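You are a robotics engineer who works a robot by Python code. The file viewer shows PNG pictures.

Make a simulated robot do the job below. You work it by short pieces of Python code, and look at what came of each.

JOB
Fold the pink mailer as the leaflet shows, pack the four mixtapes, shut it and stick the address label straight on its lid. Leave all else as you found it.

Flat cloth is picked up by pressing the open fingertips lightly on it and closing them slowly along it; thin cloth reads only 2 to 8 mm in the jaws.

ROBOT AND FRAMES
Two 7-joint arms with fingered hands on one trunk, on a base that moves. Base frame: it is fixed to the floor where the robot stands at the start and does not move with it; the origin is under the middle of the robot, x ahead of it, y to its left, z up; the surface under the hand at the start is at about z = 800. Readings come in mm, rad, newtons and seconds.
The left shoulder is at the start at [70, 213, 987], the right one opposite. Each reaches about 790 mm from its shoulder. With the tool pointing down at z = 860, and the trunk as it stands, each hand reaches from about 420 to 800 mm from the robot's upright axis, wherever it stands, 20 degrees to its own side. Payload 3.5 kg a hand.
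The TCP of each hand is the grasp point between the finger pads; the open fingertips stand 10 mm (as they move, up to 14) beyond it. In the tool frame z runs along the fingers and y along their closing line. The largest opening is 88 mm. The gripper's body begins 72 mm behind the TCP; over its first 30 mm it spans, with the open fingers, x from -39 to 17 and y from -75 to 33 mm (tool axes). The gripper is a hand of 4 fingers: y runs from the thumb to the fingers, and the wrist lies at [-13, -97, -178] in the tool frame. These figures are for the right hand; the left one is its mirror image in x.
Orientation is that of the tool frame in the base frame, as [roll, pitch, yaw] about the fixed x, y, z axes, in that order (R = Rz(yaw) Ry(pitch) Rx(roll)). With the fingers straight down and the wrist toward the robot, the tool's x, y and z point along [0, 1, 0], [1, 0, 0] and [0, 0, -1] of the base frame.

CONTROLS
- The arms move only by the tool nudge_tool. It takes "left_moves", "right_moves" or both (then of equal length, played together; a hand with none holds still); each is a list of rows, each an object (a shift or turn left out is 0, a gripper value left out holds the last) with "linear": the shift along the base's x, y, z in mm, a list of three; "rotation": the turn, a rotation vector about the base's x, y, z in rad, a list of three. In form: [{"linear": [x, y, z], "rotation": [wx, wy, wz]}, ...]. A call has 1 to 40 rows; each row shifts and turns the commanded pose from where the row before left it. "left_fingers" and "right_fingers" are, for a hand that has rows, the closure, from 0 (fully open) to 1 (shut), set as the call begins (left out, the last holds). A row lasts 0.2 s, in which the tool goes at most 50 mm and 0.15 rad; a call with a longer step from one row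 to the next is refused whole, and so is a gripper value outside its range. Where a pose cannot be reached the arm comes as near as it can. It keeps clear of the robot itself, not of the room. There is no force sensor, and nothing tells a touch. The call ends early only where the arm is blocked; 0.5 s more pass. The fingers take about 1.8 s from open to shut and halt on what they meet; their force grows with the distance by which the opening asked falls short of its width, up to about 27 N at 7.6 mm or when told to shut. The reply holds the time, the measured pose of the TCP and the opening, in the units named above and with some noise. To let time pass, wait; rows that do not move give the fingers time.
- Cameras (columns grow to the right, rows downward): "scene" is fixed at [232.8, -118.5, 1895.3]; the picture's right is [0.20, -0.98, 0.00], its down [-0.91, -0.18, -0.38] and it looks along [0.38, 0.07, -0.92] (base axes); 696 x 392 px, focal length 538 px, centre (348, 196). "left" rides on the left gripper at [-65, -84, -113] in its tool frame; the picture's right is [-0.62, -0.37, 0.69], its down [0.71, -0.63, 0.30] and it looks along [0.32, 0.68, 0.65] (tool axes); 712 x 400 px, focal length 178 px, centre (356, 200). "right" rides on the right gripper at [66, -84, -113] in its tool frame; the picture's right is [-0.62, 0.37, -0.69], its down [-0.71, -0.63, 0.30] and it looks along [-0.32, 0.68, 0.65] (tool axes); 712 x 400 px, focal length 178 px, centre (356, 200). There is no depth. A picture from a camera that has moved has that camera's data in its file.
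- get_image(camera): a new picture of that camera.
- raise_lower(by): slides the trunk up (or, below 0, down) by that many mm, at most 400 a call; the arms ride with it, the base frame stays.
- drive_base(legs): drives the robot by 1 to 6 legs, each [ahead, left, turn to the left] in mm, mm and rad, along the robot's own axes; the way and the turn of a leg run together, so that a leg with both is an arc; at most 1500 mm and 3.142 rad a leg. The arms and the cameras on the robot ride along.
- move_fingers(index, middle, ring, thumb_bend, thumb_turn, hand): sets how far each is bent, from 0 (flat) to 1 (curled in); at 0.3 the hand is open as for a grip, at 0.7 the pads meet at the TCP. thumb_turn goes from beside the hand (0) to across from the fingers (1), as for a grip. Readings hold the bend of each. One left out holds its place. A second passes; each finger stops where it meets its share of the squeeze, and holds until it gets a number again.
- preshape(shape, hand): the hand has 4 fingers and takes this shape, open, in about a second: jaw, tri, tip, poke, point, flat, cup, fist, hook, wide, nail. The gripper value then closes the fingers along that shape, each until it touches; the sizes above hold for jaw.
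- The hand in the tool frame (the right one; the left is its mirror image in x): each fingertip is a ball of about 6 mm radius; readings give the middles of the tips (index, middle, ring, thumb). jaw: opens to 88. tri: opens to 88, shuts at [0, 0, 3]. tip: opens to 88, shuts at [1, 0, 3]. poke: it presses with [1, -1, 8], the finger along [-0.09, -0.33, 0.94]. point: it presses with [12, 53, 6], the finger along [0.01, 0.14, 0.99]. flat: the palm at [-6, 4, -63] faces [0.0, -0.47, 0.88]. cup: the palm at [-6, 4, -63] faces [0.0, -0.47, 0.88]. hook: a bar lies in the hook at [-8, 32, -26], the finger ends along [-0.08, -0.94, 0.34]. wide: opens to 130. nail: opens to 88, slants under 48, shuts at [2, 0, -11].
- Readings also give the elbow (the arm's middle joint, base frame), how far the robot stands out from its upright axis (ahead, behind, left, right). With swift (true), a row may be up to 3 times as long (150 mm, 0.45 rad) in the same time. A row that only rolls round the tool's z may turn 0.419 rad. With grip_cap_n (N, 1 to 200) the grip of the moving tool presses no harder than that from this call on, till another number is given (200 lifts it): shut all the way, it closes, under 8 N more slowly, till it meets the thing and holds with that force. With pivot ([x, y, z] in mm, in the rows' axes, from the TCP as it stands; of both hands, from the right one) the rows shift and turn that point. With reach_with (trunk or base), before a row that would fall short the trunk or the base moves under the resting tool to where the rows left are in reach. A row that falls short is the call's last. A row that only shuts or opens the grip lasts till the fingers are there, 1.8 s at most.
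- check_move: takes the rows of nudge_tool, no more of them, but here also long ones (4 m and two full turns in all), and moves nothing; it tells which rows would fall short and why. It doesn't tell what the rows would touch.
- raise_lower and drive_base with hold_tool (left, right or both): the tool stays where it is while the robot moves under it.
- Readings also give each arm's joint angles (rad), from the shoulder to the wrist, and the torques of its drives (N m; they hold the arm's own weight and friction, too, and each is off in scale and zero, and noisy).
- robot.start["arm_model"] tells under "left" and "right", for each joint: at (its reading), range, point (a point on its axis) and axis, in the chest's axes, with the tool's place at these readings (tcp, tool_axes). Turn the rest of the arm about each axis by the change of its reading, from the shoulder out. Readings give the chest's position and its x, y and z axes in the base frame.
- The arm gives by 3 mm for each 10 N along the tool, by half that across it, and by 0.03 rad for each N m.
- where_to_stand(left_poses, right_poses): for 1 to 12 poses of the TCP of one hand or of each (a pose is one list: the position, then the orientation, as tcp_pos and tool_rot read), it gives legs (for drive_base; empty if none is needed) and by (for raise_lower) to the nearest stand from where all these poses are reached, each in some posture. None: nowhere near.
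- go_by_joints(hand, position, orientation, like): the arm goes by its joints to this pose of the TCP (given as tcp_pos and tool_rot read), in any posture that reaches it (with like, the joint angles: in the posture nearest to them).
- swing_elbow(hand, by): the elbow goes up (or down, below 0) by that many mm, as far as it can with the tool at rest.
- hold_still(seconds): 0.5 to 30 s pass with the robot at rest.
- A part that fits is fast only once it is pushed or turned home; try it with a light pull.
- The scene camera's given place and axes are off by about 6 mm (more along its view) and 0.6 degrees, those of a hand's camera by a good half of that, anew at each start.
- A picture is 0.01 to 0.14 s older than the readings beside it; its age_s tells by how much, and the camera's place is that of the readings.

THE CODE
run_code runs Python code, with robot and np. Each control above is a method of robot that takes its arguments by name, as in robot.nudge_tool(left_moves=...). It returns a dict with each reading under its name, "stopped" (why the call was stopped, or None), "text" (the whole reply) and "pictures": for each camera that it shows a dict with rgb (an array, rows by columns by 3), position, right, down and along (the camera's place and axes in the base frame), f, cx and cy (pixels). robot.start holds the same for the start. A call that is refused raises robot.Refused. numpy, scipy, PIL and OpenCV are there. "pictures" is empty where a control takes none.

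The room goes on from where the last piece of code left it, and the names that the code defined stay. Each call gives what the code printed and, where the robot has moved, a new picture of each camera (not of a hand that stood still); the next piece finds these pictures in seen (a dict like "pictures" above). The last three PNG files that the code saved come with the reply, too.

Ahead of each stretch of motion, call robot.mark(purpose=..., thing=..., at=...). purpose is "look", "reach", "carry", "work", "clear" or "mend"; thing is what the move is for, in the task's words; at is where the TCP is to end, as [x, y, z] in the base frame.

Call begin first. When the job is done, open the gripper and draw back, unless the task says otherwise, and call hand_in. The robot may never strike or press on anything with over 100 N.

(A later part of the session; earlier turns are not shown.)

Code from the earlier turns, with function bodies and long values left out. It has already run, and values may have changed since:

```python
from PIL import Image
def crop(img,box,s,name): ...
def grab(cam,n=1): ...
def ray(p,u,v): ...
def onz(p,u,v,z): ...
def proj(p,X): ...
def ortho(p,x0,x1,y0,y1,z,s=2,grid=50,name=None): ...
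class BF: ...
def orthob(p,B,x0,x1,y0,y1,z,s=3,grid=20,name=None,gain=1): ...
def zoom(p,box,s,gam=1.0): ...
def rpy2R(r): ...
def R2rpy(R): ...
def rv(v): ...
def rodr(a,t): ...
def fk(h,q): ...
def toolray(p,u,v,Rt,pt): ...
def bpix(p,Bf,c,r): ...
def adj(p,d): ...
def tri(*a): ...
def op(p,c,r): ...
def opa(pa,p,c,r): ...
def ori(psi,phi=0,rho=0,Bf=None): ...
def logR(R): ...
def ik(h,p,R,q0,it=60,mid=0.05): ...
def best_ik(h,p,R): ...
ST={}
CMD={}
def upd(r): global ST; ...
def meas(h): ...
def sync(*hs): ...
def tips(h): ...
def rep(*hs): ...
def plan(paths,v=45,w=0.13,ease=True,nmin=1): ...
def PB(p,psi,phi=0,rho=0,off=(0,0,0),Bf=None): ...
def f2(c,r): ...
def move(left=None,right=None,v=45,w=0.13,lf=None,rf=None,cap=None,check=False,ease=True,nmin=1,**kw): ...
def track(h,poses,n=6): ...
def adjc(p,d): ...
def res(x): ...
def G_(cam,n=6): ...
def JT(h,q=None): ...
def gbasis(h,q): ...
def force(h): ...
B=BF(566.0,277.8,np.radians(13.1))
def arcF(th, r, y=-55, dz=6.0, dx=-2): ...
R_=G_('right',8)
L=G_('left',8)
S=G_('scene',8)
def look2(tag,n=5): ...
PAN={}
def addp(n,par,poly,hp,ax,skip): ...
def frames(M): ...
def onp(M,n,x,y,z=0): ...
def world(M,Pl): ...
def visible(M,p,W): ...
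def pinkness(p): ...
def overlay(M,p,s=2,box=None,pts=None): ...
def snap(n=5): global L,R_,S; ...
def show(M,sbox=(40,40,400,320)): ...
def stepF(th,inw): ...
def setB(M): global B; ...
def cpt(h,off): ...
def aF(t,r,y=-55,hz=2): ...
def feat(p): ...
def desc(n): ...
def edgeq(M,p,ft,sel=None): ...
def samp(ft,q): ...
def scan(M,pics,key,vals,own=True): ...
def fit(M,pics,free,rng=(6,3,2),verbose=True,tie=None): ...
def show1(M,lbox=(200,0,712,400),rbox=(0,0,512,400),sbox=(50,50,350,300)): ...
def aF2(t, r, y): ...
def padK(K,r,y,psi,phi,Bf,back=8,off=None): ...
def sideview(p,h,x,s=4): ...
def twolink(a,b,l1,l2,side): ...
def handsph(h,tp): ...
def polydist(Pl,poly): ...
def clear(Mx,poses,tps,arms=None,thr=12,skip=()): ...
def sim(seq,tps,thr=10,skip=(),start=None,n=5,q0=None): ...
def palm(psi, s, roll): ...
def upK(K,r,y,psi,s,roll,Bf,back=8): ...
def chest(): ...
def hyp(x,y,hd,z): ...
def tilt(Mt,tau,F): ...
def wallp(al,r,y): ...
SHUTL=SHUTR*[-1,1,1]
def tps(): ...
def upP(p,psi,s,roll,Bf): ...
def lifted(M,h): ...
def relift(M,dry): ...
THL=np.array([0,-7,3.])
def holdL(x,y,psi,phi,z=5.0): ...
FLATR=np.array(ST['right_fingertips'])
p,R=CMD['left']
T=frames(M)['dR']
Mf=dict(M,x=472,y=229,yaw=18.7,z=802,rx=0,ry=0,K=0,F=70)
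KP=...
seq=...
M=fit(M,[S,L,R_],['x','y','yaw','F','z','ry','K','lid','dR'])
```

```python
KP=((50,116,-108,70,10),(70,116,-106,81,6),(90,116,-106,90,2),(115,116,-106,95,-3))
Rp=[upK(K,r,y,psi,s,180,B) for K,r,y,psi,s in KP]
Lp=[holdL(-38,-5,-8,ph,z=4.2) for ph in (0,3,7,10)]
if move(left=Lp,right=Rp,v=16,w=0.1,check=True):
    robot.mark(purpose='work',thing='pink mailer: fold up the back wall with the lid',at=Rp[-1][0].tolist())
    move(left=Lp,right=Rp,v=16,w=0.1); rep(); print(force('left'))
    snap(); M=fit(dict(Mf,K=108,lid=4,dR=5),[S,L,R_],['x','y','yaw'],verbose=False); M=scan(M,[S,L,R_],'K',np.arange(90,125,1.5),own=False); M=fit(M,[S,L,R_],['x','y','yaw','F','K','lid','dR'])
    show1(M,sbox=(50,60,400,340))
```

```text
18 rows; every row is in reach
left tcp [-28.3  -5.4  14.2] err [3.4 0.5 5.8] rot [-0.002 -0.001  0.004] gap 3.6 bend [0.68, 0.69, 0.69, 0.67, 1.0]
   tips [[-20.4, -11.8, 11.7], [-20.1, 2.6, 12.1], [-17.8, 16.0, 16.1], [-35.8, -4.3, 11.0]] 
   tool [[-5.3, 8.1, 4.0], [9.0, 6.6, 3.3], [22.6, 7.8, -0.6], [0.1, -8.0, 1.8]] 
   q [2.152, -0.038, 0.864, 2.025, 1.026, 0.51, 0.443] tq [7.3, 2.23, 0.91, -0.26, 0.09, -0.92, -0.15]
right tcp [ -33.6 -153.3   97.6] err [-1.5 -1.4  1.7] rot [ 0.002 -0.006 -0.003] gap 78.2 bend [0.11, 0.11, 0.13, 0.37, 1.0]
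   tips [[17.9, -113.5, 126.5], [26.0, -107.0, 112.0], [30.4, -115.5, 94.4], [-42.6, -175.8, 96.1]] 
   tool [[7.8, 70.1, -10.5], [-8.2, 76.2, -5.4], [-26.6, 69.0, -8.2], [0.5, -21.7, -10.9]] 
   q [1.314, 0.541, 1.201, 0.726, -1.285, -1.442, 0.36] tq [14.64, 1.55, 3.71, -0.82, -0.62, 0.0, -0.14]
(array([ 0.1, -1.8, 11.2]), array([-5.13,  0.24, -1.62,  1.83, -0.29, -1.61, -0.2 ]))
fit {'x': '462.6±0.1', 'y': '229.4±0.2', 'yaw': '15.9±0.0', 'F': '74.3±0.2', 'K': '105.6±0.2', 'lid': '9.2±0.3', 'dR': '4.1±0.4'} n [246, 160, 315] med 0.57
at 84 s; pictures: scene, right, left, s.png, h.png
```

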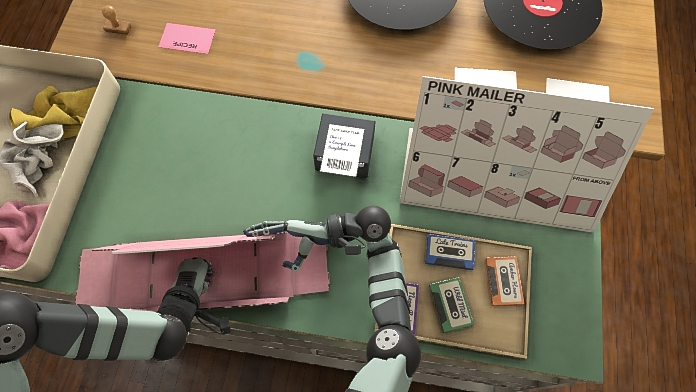

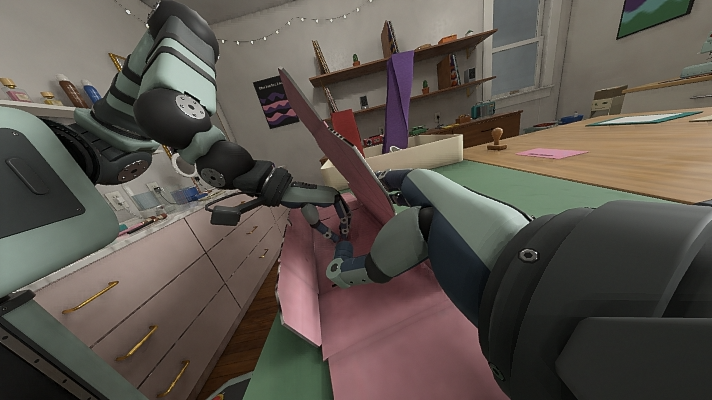

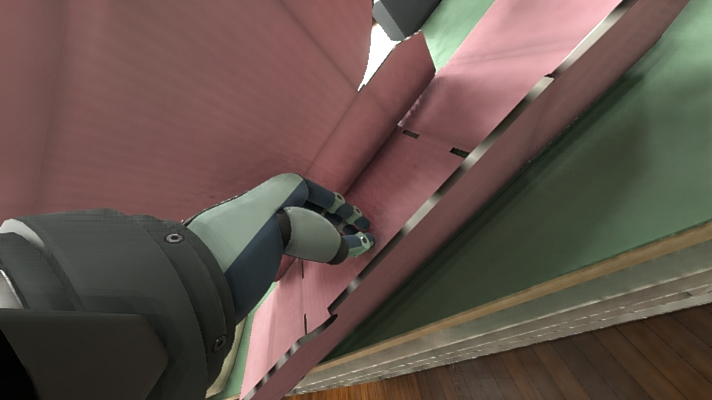

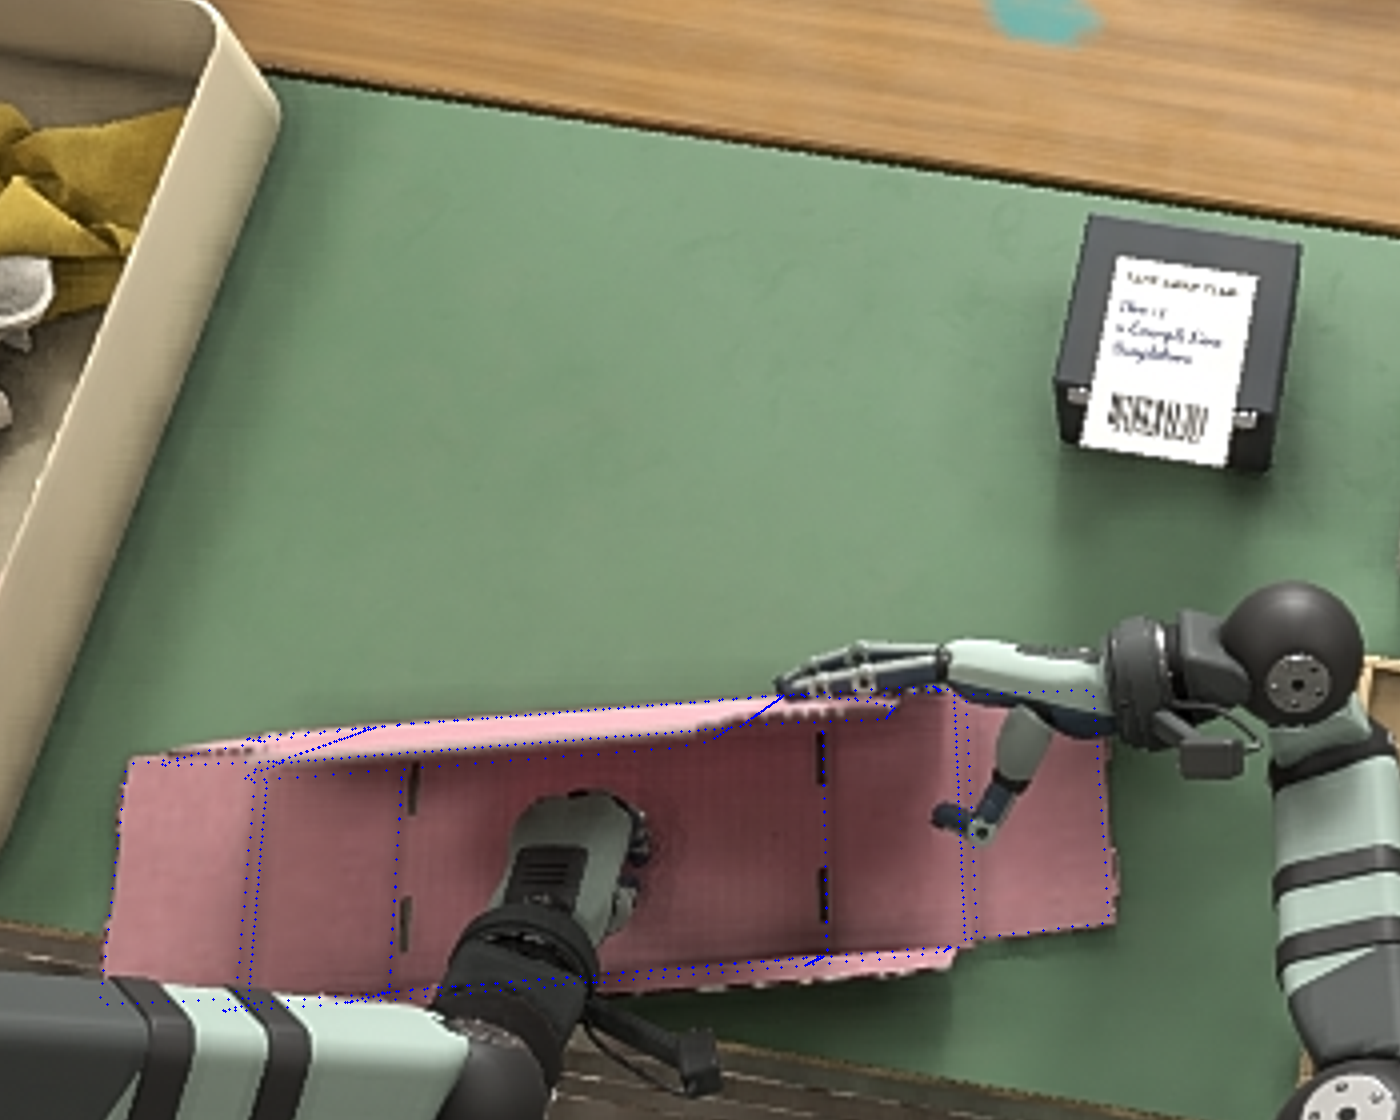

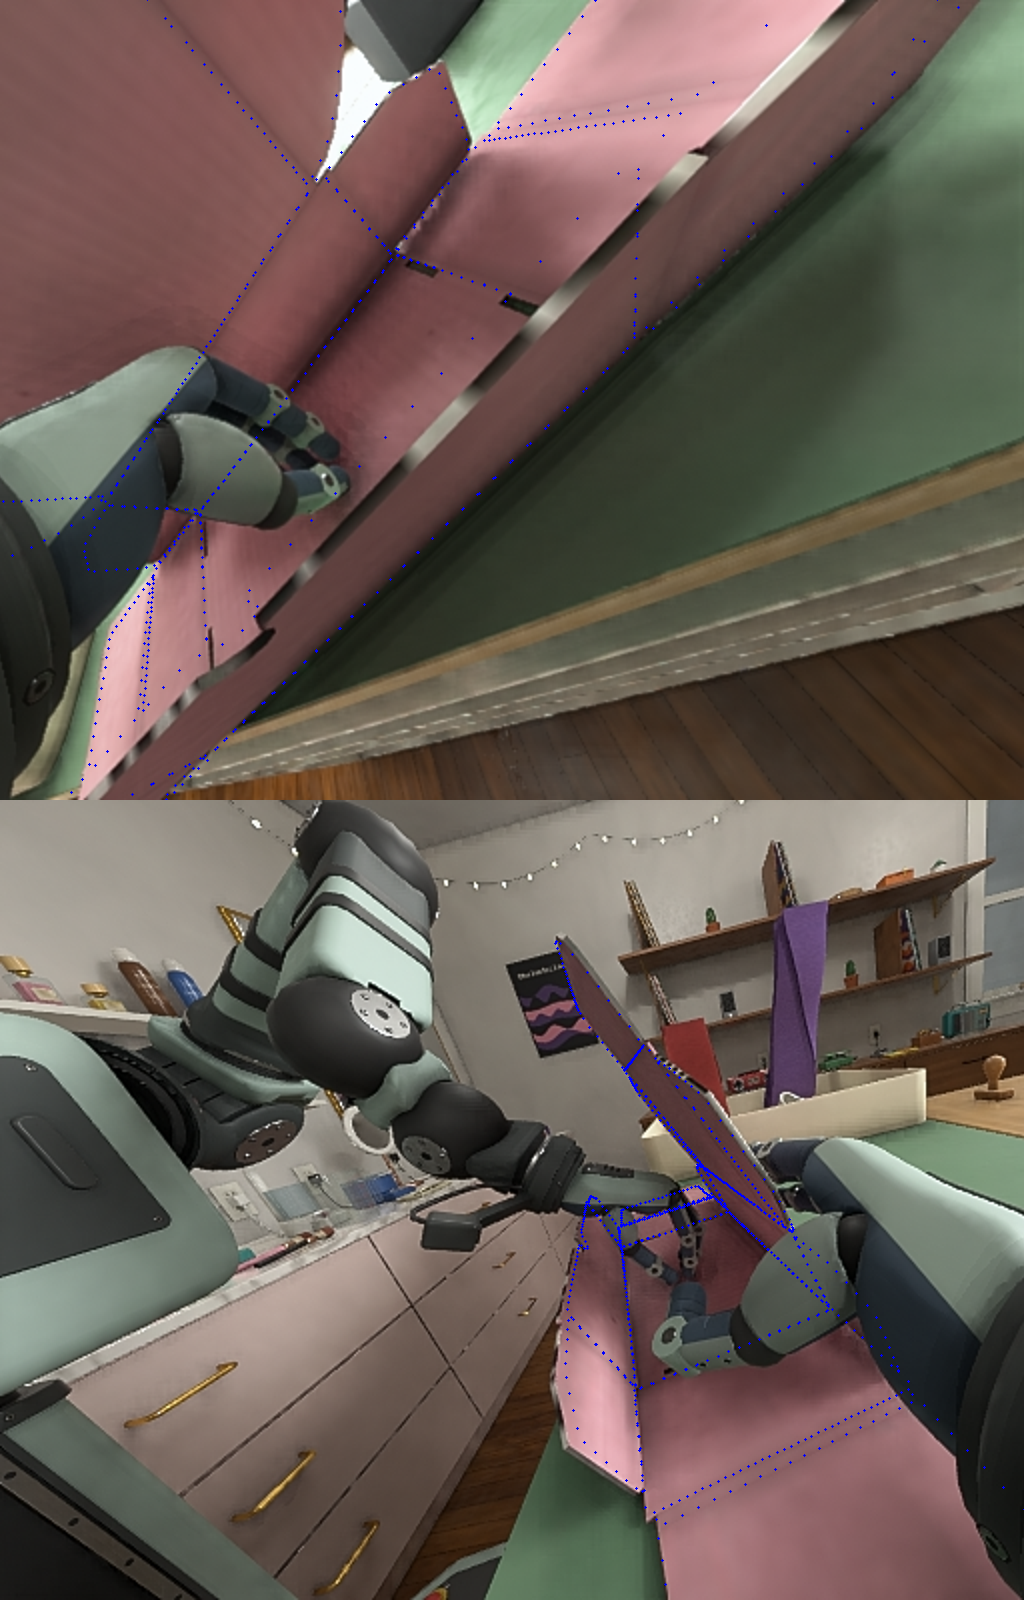

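```python
M['F']=69; M=fit(M,[S,L,R_],['x','y','yaw','F','K','lid','dR'],rng=(3,2)); setB(M)
th=cpt('left',THL); print(th,B.l(tips('left')[3]),cpt('right',FLATR[1]))
for ph,dx in ((22,0),(30,0),(22,-12)):
    print('--',ph,dx)
    sim([(dict(M,K=135,lid=3),{'left':holdL(th[0]+3+dx,th[1],-8,ph,z=9.5),'right':upK(139,108,-104,95,-6,180,B)})],{'right':FLATR,'left':SHUTL},thr=6,skip=('base','table'))
```

```text
fit {'x': '462.7±0.1', 'y': '228.9±0.2', 'yaw': '15.6±0.0', 'F': '68.5±0.1', 'K': '105.4±0.2', 'lid': '9.5±0.3', 'dR': '3.8±0.3'} n [257, 202, 316] med 0.54
[-28.66598787  -9.50337827   4.2       ] [-26.51626376  -8.67666472  11.02995095] [  41.44146617 -106.84553907  109.51264939]
-- 22 0
0  l m=0.26 [2.1, -0.1, 0.8, 2.1, 1.2, 0.8, 0.7] r m=0.20 [1.6, 0.7, 0.6, 1.2, -1.1, -1.0, -0.5] 
       {'l.palm/lid': -9, 'l.mid/lid': -8, 'l.rng/lid': -7, 'r.mid/dR': -6, 'r.rng/dR': -5, 'l.idx/lid': -4, 'r.mid/lid': -4, 'r.idx/dR': -4, 'r.idx/lid': 2, 'r.rng/lid': 4}
-- 30 0
0  l m=0.06 [2.1, -0.3, 0.7, 2.1, 1.4, 0.9, 1.1] r m=0.20 [1.6, 0.7, 0.6, 1.2, -1.1, -1.0, -0.5] 
       {'r.mid/dR': -6, 'r.rng/dR': -5, 'r.mid/lid': -4, 'r.idx/dR': -4, 'l.palm/F': -2, 'l.mid/lid': -1, 'l.palm/lid': -1, 'l.rng/lid': 0, 'r.idx/lid': 2, 'l.idx/lid': 3, 'r.rng/lid': 4}
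-- 22 -12
0  l m=0.21 [2.1, -0.2, 0.8, 2.1, 1.2, 0.8, 0.8] r m=0.20 [1.6, 0.7, 0.6, 1.2, -1.1, -1.0, -0.5] 
       {'r.mid/dR': -6, 'r.rng/dR': -5, 'r.mid/lid': -4, 'r.idx/dR': -4, 'l.palm/lid': -1, 'l.mid/lid': 0, 'l.rng/lid': 1, 'r.idx/lid': 2, 'l.idx/lid': 4, 'r.rng/lid': 4, 'l.thumb/F': 5}
at 84 s; pictures: none, as the robot has not moved
```

```python
import inspect
print(M)
rep('left','right')
```

```text
{'x': 462.66576646534276, 'y': 228.93933942553457, 'yaw': 15.592073955984956, 'z': 802, 'rx': 0, 'ry': 0, 'F': 68.4849386983685, 'K': 105.37777866238324, 'lid': 9.491719726163609, 'tuck': 0.0, 'eFL': 0, 'eKL': 0.0, 'SL': 0, 'TL': 0.0, 'IL': 0.0, 'dL': 0.0, 'eFR': 0, 'eKR': 0.0, 'SR': 0, 'TR': 0.0, 'IR': 0.0, 'dR': 3.7710700119514944}
left tcp [-19.   -9.4  14.2] err [3.3 0.7 5.8] rot [-0.002 -0.001  0.004] gap 3.6 bend [0.68, 0.69, 0.69, 0.67, 1.0]
   tips [[-10.8, -15.4, 11.7], [-11.2, -1.0, 12.1], [-9.6, 12.5, 16.1], [-26.5, -8.7, 11.0]] 
   tool [[-5.3, 8.1, 4.0], [9.0, 6.6, 3.3], [22.6, 7.8, -0.6], [0.1, -8.0, 1.8]] 
   q [2.152, -0.038, 0.864, 2.025, 1.026, 0.51, 0.443] tq [7.3, 2.23, 0.91, -0.26, 0.09, -0.92, -0.15]
right tcp [ -16.3 -157.4   97.6] err [-1.4 -1.5  1.7] rot [ 0.002 -0.006 -0.003] gap 78.2 bend [0.11, 0.11, 0.13, 0.37, 1.0]
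   tips [[33.1, -114.8, 126.5], [40.7, -107.9, 112.0], [45.6, -116.1, 94.4], [-24.0, -180.3, 96.1]] 
   tool [[7.8, 70.1, -10.5], [-8.2, 76.2, -5.4], [-26.6, 69.0, -8.2], [0.5, -21.7, -10.9]] 
   q [1.314, 0.541, 1.201, 0.726, -1.285, -1.442, 0.36] tq [14.64, 1.55, 3.71, -0.82, -0.62, 0.0, -0.14]
at 84 s; pictures: none, as the robot has not moved
```

```python
pics=snap(); M=fit(M,pics,['x','y','yaw','K','lid','F']); show1(M,sbox=(0,0,400,300))
Image.fromarray(S['rgb'].astype(np.uint8)).resize((1392,784)).save('full.png')
```

```text
fit {'x': '463.1±0.1', 'y': '227.7±0.2', 'yaw': '15.6±0.0', 'K': '106.4±0.1', 'lid': '8.0±0.2', 'F': '68.4±0.1'} n [283, 206, 309] med 0.48
at 84 s; pictures: s.png, h.png, full.png
```

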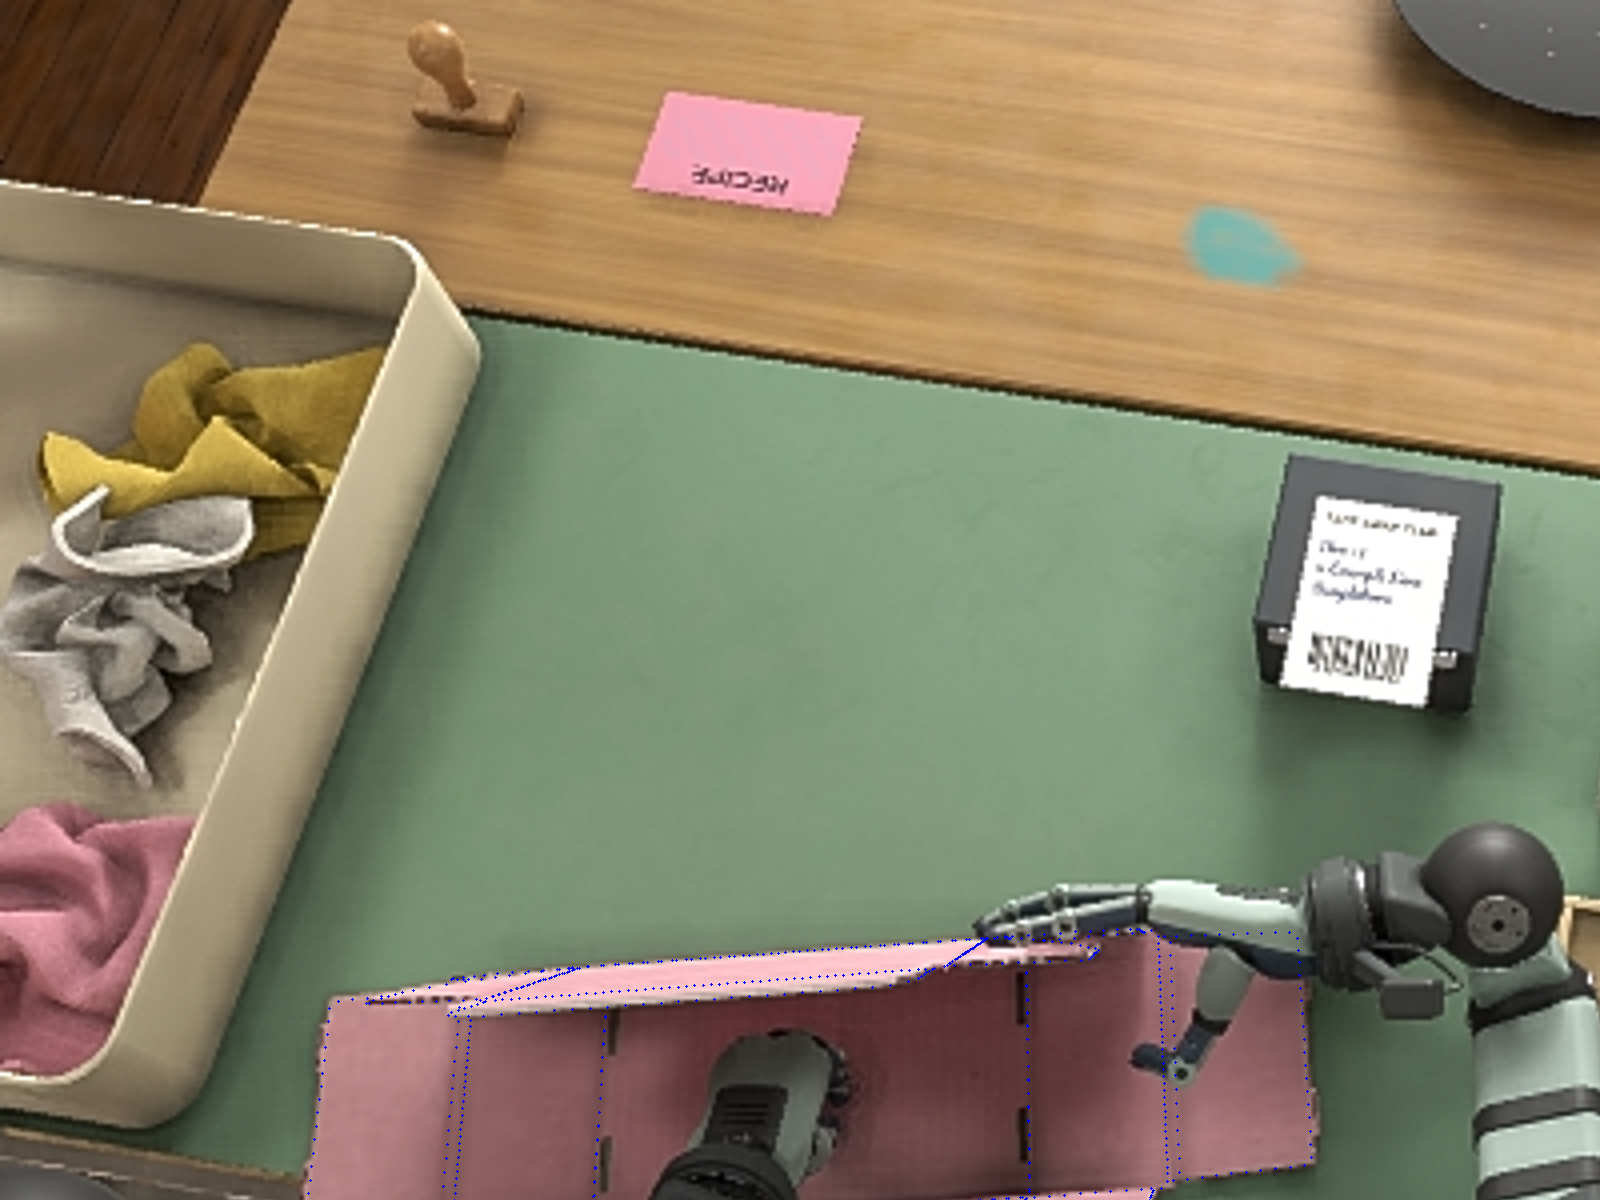

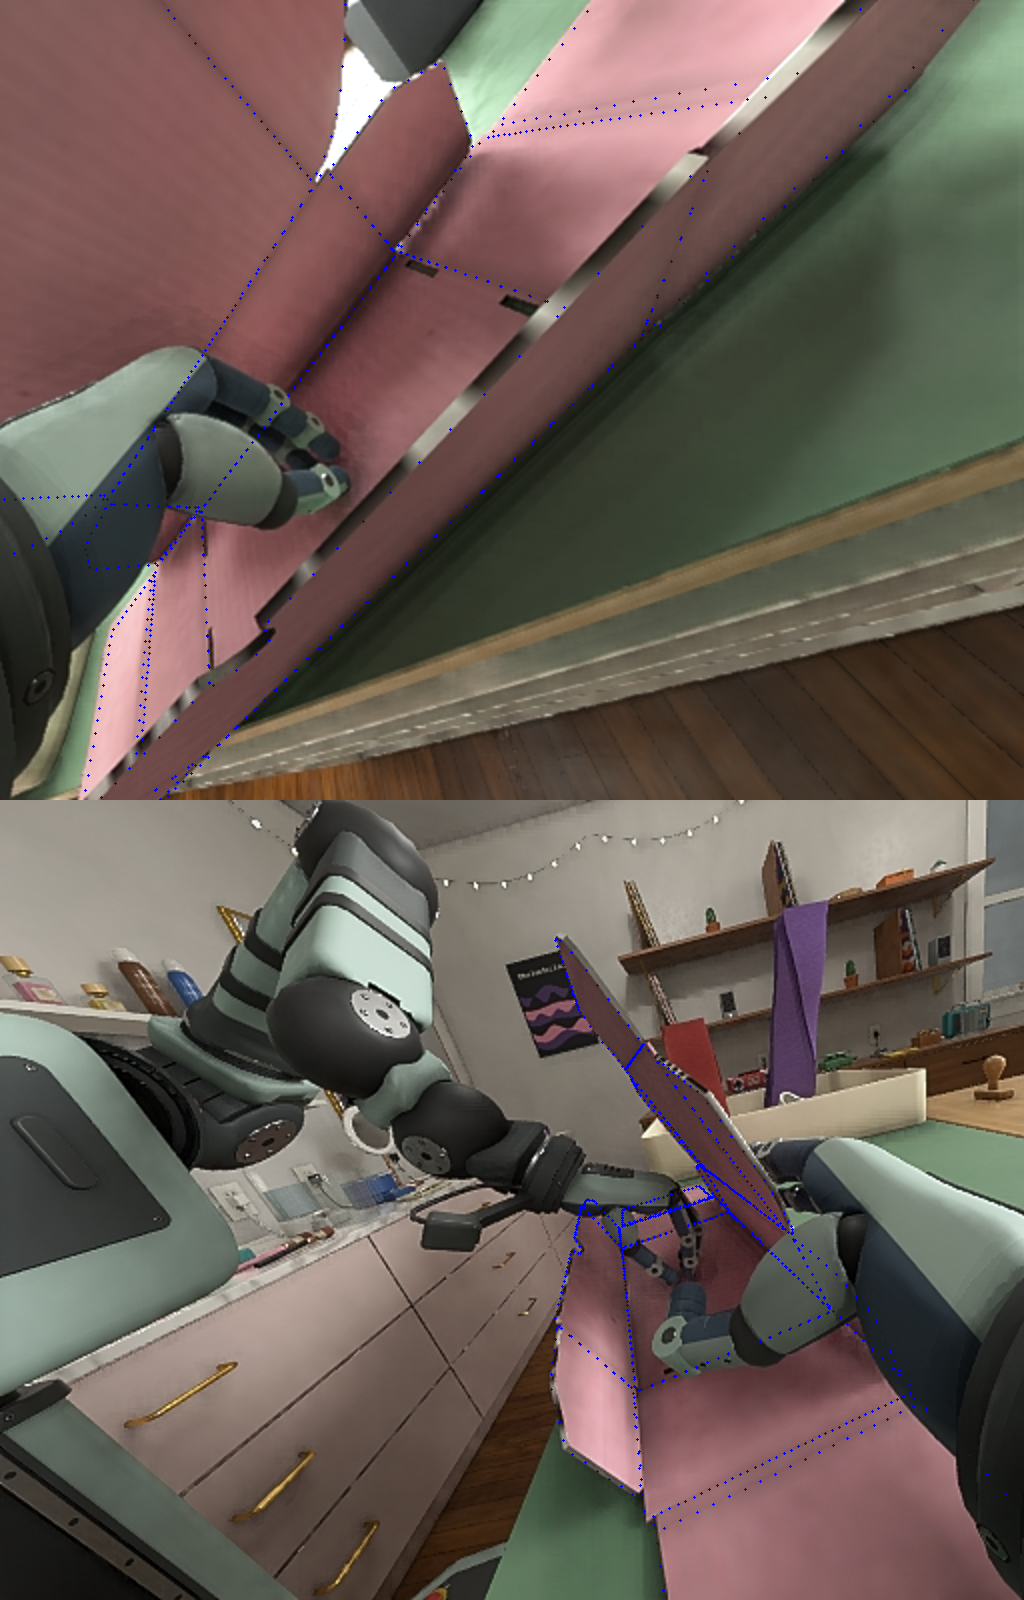

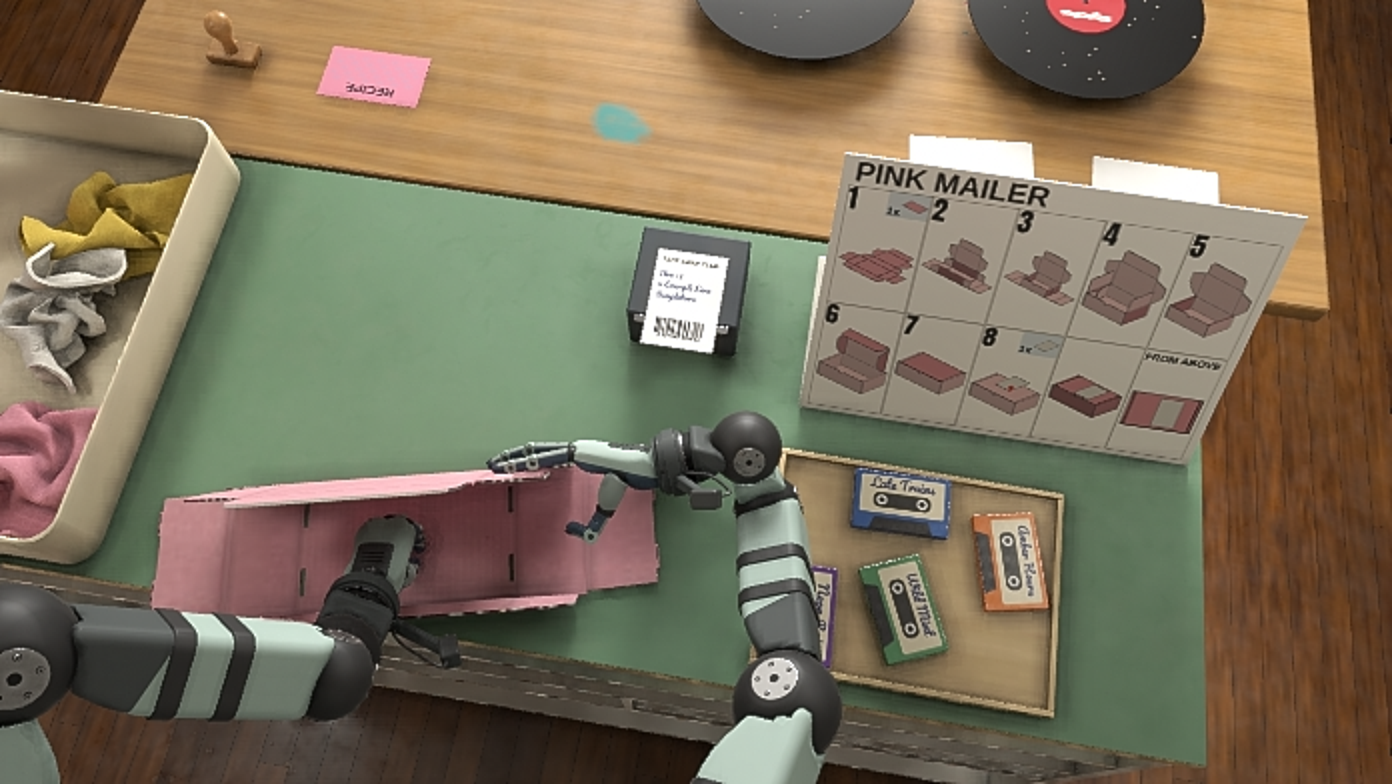

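```python
setB(M)
print(cpt('left',THL),cpt('right',FLATR[1]))
T=tps()
for phi,x in ((22,-38),(25,-34),(20,-40)):
    seq=[({**M,'K':118,'lid':8},{'left':holdL((x-28.7)/2,-9.5,-8,(phi+10)/2,4.2),'right':upK(126,113,-105,95,-4,180,B)}),
         ({**M,'K':132,'lid':7},{'left':holdL(x,-9.5,-8,phi,4.2),'right':upK(139,108,-104,95,-6,180,B)})]
    print(phi,x); sim(seq,T,thr=8)
```

```text
[-28.71646512  -8.19855454   4.2       ] [  41.39443729 -105.53823167  109.51264939]
22 -38
0  l m=0.33 [2.1, -0.1, 0.9, 2.1, 1.1, 0.7, 0.5] r m=0.23 [1.6, 0.7, 0.7, 1.2, -1.0, -1.1, -0.3] 
       {'r.rng/dR': -8, 'r.idx/dR': -7, 'r.mid/dR': -7, 'l.thumb/base': -4, 'r.mid/lid': -3, 'l.idx/base': -1, 'l.mid/base': -1, 'l.thumb/table': -1, 'l.idx/table': 2, 'l.mid/table': 2, 'l.rng/base': 3, 'r.idx/lid': 3, 'l.rng/table': 6, 'r.rng/lid': 6}
1  l m=0.20 [2.1, -0.2, 0.8, 2.1, 1.2, 0.8, 0.8] r m=0.47 [1.6, 0.7, 0.7, 1.3, -0.9, -1.0, -0.7] 
       {'r.mid/dR': -7, 'r.idx/dR': -6, 'r.rng/dR': -6, 'r.mid/lid': -5, 'l.thumb/base': -4, 'l.thumb/table': -2, 'l.thumb/F': 0, 'l.idx/base': 1, 'l.mid/base': 1, 'l.palm/F': 2, 'r.idx/lid': 2, 'l.idx/table': 3, 'l.mid/table': 3, 'l.rng/base': 5, 'r.rng/lid': 5, 'l.palm/lid': 6, 'l.mid/lid': 7, 'l.rng/table': 7}
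25 -34
0  l m=0.32 [2.1, -0.1, 0.9, 2.1, 1.1, 0.7, 0.6] r m=0.23 [1.6, 0.7, 0.7, 1.2, -1.0, -1.1, -0.3] 
       {'r.rng/dR': -8, 'r.idx/dR': -7, 'r.mid/dR': -7, 'l.thumb/base': -4, 'r.mid/lid': -3, 'l.idx/base': -1, 'l.thumb/table': -1, 'l.mid/base': 0, 'l.idx/table': 2, 'l.mid/table': 2, 'r.idx/lid': 3, 'l.rng/base': 4, 'l.rng/table': 6, 'r.rng/lid': 6}
1  l m=0.15 [2.1, -0.3, 0.8, 2.1, 1.3, 0.8, 0.9] r m=0.47 [1.6, 0.7, 0.7, 1.3, -0.9, -1.0, -0.7] 
       {'r.mid/dR': -7, 'r.idx/dR': -6, 'r.rng/dR': -6, 'r.mid/lid': -5, 'l.thumb/base': -4, 'l.thumb/table': -2, 'l.palm/F': -1, 'l.idx/base': 1, 'l.mid/base': 1, 'l.thumb/F': 1, 'r.idx/lid': 2, 'l.idx/table': 4, 'l.mid/table': 4, 'l.rng/base': 5, 'r.rng/lid': 5, 'l.palm/lid': 6, 'l.mid/lid': 7, 'l.rng/lid': 8, 'l.rng/table': 8}
20 -40
0  l m=0.34 [2.1, -0.1, 0.9, 2.1, 1.1, 0.7, 0.5] r m=0.23 [1.6, 0.7, 0.7, 1.2, -1.0, -1.1, -0.3] 
       {'r.rng/dR': -8, 'r.idx/dR': -7, 'r.mid/dR': -7, 'l.thumb/base': -4, 'r.mid/lid': -3, 'l.idx/base': -1, 'l.mid/base': -1, 'l.thumb/table': -1, 'l.idx/table': 1, 'l.mid/table': 2, 'l.rng/base': 3, 'r.idx/lid': 3, 'l.rng/table': 6, 'r.rng/lid': 6}
1  l m=0.24 [2.1, -0.2, 0.8, 2.1, 1.2, 0.8, 0.7] r m=0.47 [1.6, 0.7, 0.7, 1.3, -0.9, -1.0, -0.7] 
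       {'r.mid/dR': -7, 'r.idx/dR': -6, 'r.rng/dR': -6, 'r.mid/lid': -5, 'l.thumb/base': -4, 'l.thumb/table': -2, 'l.thumb/F': -1, 'l.idx/base': 0, 'l.mid/base': 0, 'r.idx/lid': 2, 'l.idx/table': 3, 'l.mid/table': 3, 'l.rng/base': 4, 'l.palm/F': 4, 'r.rng/lid': 5, 'l.palm/lid': 6, 'l.mid/lid': 7, 'l.rng/table': 7, 'l.rng/lid': 8}
at 84 s; pictures: none, as the robot has not moved
```

```python
pr=upK(139,108,-104,95,-6,180,B)
robot.mark(purpose='work',thing='pink mailer, back wall',at=pr[0].tolist())
move(left=[holdL(-32.5,-8.5,-8,16,4.2),holdL(-36,-8.5,-8,22,4.0)],right=[upK(126,113,-105,95,-4,180,B),pr],v=25,w=0.12)
pics=snap(); M['K']=130; M=scan(M,pics,'K',np.arange(110,145,1.),own=False); M=fit(M,pics,['x','y','yaw','K','lid','F','dR']); show1(M,sbox=(50,180,400,392)); rep(); print(force('left'),force('right'))
```

```text
fit {'x': '461.5±0.1', 'y': '226.7±0.2', 'yaw': '14.5±0.0', 'K': '134.1±0.2', 'lid': '2.8±0.3', 'F': '67.1±0.1', 'dR': '4.6±0.3'} n [281, 64, 305] med 0.50
left tcp [-29.1  -9.2  14. ] err [1.6 0.  4.6] rot [-0.002 -0.005  0.005] gap 2.3 bend [0.68, 0.69, 0.69, 0.72, 1.0]
   tips [[-20.9, -15.7, 13.4], [-20.6, -1.3, 13.4], [-19.1, 12.2, 17.5], [-32.0, -8.1, 10.4]] 
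   tool [[-5.3, 8.1, 4.0], [9.0, 6.6, 3.3], [22.6, 7.8, -0.6], [0.7, -4.2, 2.2]] 
   q [2.121, -0.197, 0.805, 2.131, 1.229, 0.775, 0.78] tq [6.33, 1.72, 0.96, -0.38, -0.13, -0.41, 0.01]
right tcp [ -56.7 -153.2   48. ] err [-2.2 -0.3  4.4] rot [ 0.015 -0.015 -0.004] gap 79.9 bend [0.08, 0.1, 0.12, 0.38, 1.0]
   tips [[-20.9, -109.9, 96.4], [-10.2, -103.4, 84.2], [2.5, -113.7, 72.3], [-63.6, -176.1, 43.6]] 
   tool [[7.6, 72.8, -11.8], [-7.9, 76.6, -4.6], [-26.0, 69.8, -10.3], [0.5, -21.7, -10.9]] 
   q [1.639, 0.585, 0.396, 1.143, -1.382, -0.867, -0.356] tq [10.66, -0.83, 1.07, -1.2, -0.11, -1.02, -0.06]
(array([-2.7,  0.2, 12.3]), array([-5.53, -0.91, -0.89,  1.15, -0.85, -1.09, -0.05])) (array([ 3.9, -0.1,  7.4]), array([-3.58, -0.39, -1.78,  0.4 ,  0.87, -1.55, -0.23]))
at 85 s; pictures: scene, right, left, s.png, h.png
```

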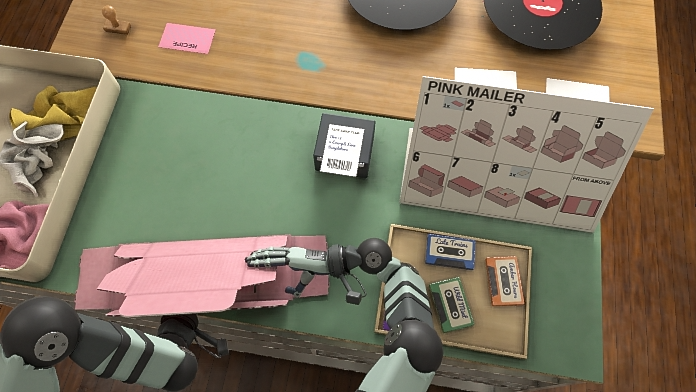

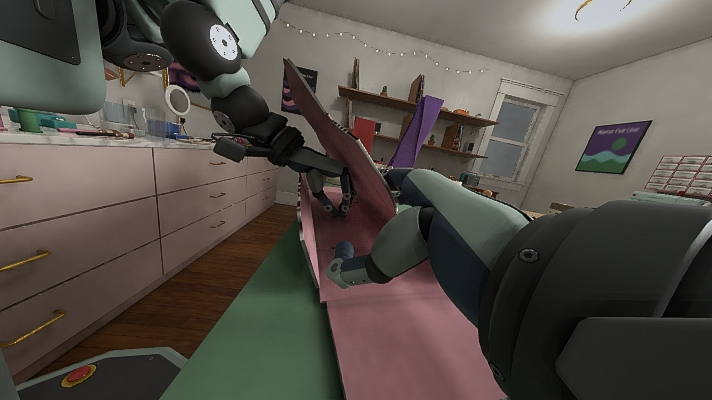

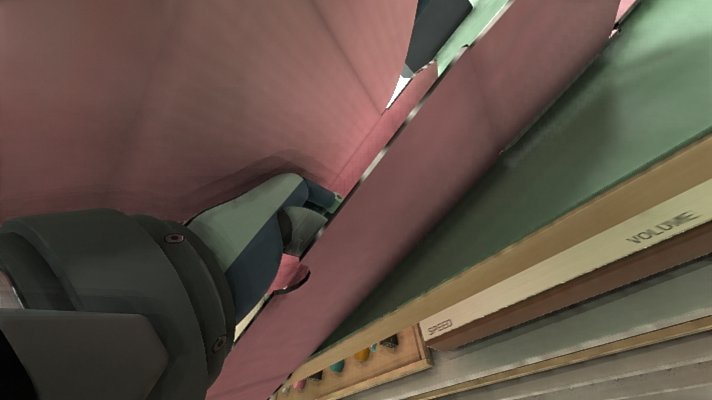

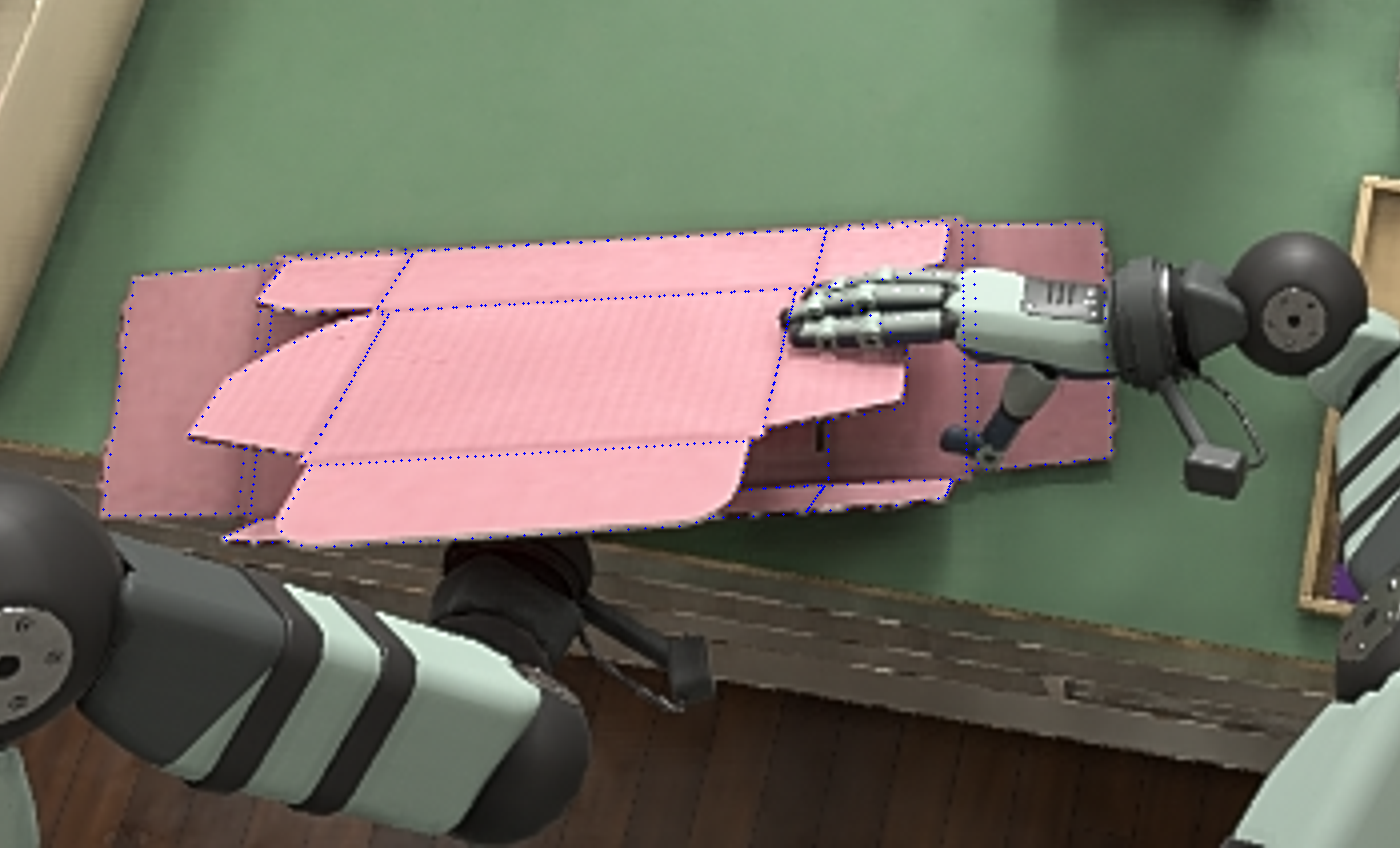

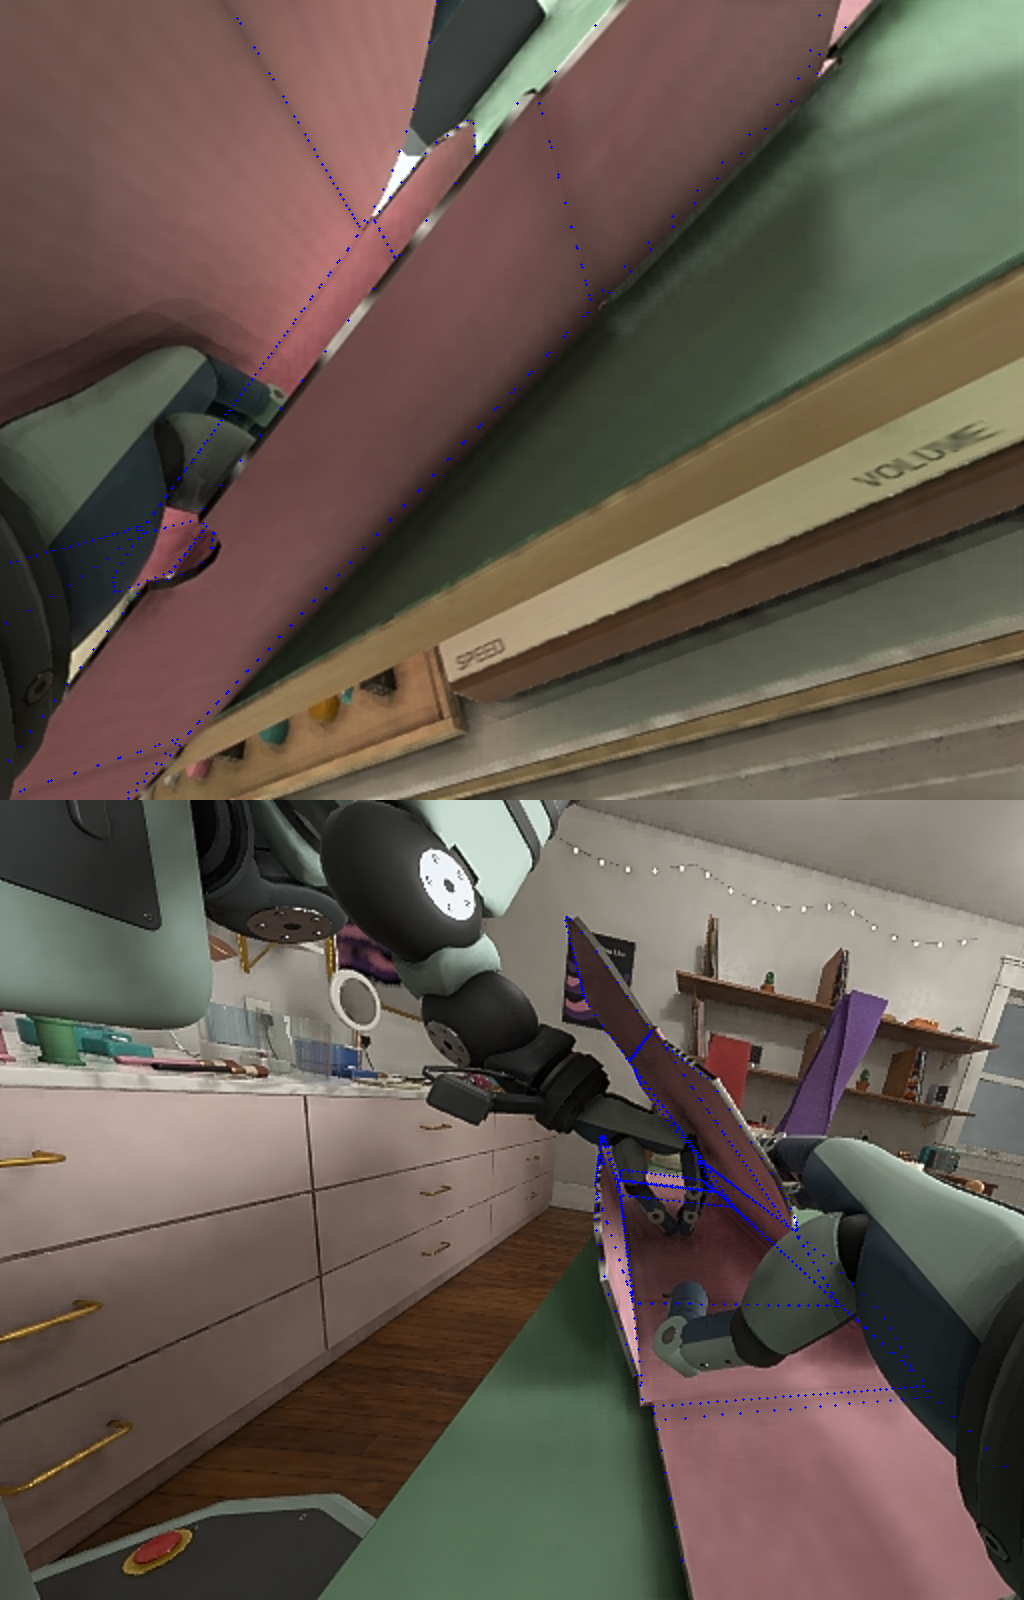

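```python
B0=B; setB(M)
print({k:np.round(v['poly'],1).tolist() for k,v in PAN.items() if k in('eFR','eKR','SR','TR','IR','dR')})
T=tps()
path=[upK(126,113,-105,95,-4,180,B),upK(108,116,-106,95,-2,180,B),upK(90,116,-107,95,0,180,B),upK(72,116,-109,92,0,180,B),upK(55,116,-112,90,0,180,B)]
sim([({**M,'K':k,'lid':0},{'right':p,'left':CMD['left']}) for k,p in zip((124,106,88,70,58),path)],T,thr=6,skip=('base','table'))
move(right=path,v=35,w=0.13,check=True)
```

```text
{'eFR': [[-71.0, -108.8], [-71.0, -171.0], [-74.0, -173.8], [-118.5, -173.8], [-132.0, -148.0], [-134.8, -108.8]], 'eKR': [[71.0, -108.8], [71.0, -171.0], [74.0, -173.8], [118.5, -173.8], [132.0, -148.0], [134.8, -108.8]], 'SR': [[-69.5, -110.3], [-69.5, -180.5], [69.5, -180.5], [69.5, -110.3]], 'TR': [[-65.7, -180.5], [-65.7, -186.7], [65.7, -186.7], [65.7, -180.5]], 'IR': [[-65.7, -186.7], [-63.0, -254.5], [63.0, -254.5], [65.7, -186.7]], 'dR': [[139.0, -101.0], [142.0, -115.0], [150.0, -128.0], [165.0, -143.0], [182.0, -154.0], [198.0, -162.0], [244.0, -162.0], [264.0, -101.0]]}
0  r m=0.26 [1.6, 0.7, 0.7, 1.3, -0.9, -1.1, -0.4] l m=0.20 [2.1, -0.2, 0.8, 2.1, 1.2, 0.8, 0.8] 
       {'r.rng/dR': -4, 'r.mid/dR': -4, 'r.mid/lid': -3, 'r.idx/dR': -2, 'r.idx/lid': 3, 'l.palm/F': 3, 'r.rng/lid': 6}
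1  r m=0.61 [1.5, 0.7, 1.0, 1.2, -0.7, -1.2, -0.1] l m=0.21 [2.1, -0.2, 0.8, 2.1, 1.2, 0.8, 0.8] 
       {'r.rng/dR': -4, 'r.mid/dR': -4, 'r.mid/lid': -3, 'r.idx/dR': -2, 'l.palm/F': 3, 'r.idx/lid': 4}
2  r m=0.70 [1.4, 0.7, 1.2, 1.0, -0.5, -1.3, 0.2] l m=0.21 [2.1, -0.2, 0.8, 2.1, 1.2, 0.8, 0.8] 
       {'r.rng/dR': -4, 'r.mid/dR': -3, 'r.mid/lid': -2, 'r.idx/dR': -2, 'l.palm/F': 3, 'r.idx/lid': 5}
3  r m=0.47 [1.3, 0.5, 1.5, 0.6, -0.3, -1.5, 0.3] l m=0.21 [2.1, -0.2, 0.8, 2.1, 1.2, 0.8, 0.8] 
       {'r.rng/dR': -3, 'r.mid/dR': -3, 'r.idx/dR': -1, 'r.mid/lid': 0, 'l.palm/F': 3}
4  r m=-16.79 [1.3, 0.3, 1.6, 0.3, 0.0, -1.7, 0.4] l m=0.21 [2.1, -0.2, 0.8, 2.1, 1.2, 0.8, 0.8] 
       {'l.palm/F': 3, 'r.rng/dR': 6}
13 rows; right hand would fall short: row 12, 13 (row 12: the arm is stretched; short by 9.0 mm and 0.052 rad; the last pose is in reach with the trunk moved by -100.0 mm; with reach_with the robot looks for a place from which the rows are in reach)
right fingertips at the last pose, as now bent (base frame): [[637.0, 150.0, 905.0], [626.0, 154.0, 892.0], [617.0, 144.0, 878.0], [591.0, 76.0, 941.0]]
at 85 s; pictures: scene
```

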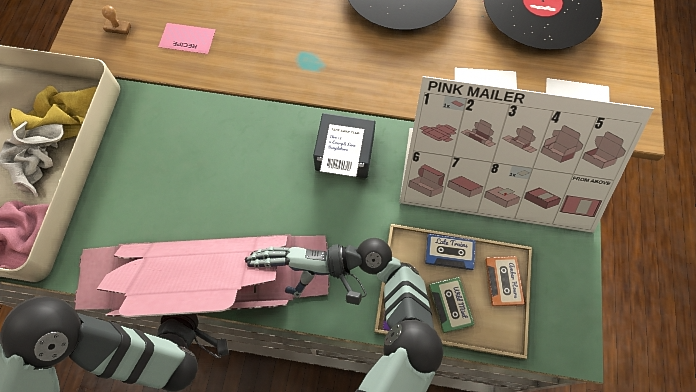

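```python
path=[upK(126,113,-105,95,-4,180,B),upK(108,116,-108,92,-2,180,B),upK(90,118,-114,85,0,180,B),upK(72,122,-122,76,2,180,B),upK(56,126,-132,66,4,180,B)]
sim([({**M,'K':k,'lid':0},{'right':p}) for k,p in zip((124,106,88,70,58),path)],T,thr=6,skip=('base','table'))
ok=move(right=path,v=35,w=0.13,check=True)
if ok:
    robot.mark(purpose='work',thing='pink mailer, back wall',at=CMD['right'][0].tolist())
    upd(robot.hold_still(seconds=2.5)); print(force('right'))
    robot.mark(purpose='clear',thing='pink mailer, back wall',at=path[-1][0].tolist())
    move(right=path,v=35,w=0.13)
    pics=snap(); M['lid']=0; M['dR']=0; M=scan(M,pics,'K',np.arange(40,100,1.),own=False); M=fit(M,pics,['x','y','yaw','K','lid','F','dR']); show1(M,sbox=(50,130,400,392)); rep(); print(force('left'),force('right'))
```

```text
0  r m=0.26 [1.6, 0.7, 0.7, 1.3, -0.9, -1.1, -0.4] 
       {'r.rng/dR': -4, 'r.mid/dR': -4, 'r.mid/lid': -3, 'r.idx/dR': -2, 'r.idx/lid': 3, 'r.rng/lid': 6}
1  r m=0.60 [1.4, 0.7, 1.1, 1.1, -0.7, -1.3, -0.1] 
       {'r.rng/dR': -4, 'r.mid/dR': -4, 'r.idx/dR': -2, 'r.mid/lid': -1}
2  r m=0.58 [1.2, 0.6, 1.5, 0.9, -0.5, -1.4, 0.1] 
       {'r.rng/dR': -3, 'r.mid/dR': -3, 'r.idx/dR': -1, 'r.mid/lid': 5}
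3  r m=0.55 [1.1, 0.5, 1.8, 0.7, -0.3, -1.5, 0.3] 
       {'r.rng/dR': -3, 'r.mid/dR': -2, 'r.arm/tray': -1, 'r.idx/dR': 0}
4  r m=0.58 [1.0, 0.5, 1.9, 0.7, -0.3, -1.3, 0.5] 
       {'r.arm/tray': -19, 'r.flange/tray': -2, 'r.rng/dR': 5}
14 rows; every row is in reach
(array([ 6.2, -0.4,  4.7]), array([-2.04, -1.03, -1.53,  1.15,  0.35, -1.8 , -0.31]))
STOPPED: stopped in row 14 (right hand): the arm was blocked; the commanded pose is now the measured one
NOTE ['stopped in row 14 (right hand): the arm was blocked; the commanded pose is now the measured one']
Traceback (most recent call last):
  File "code63", line 8, in <module>
    move(right=path,v=35,w=0.13)
    ~~~~^^^^^^^^^^^^^^^^^^^^^^^^
  File "code14", line 16, in move
    sync(*rows); raise RuntimeError('move ended early')
                 ^^^^^^^^^^^^^^^^^^^^^^^^^^^^^^^^^^^^^^
RuntimeError: move ended early
at 91 s; pictures: scene, right, left
```

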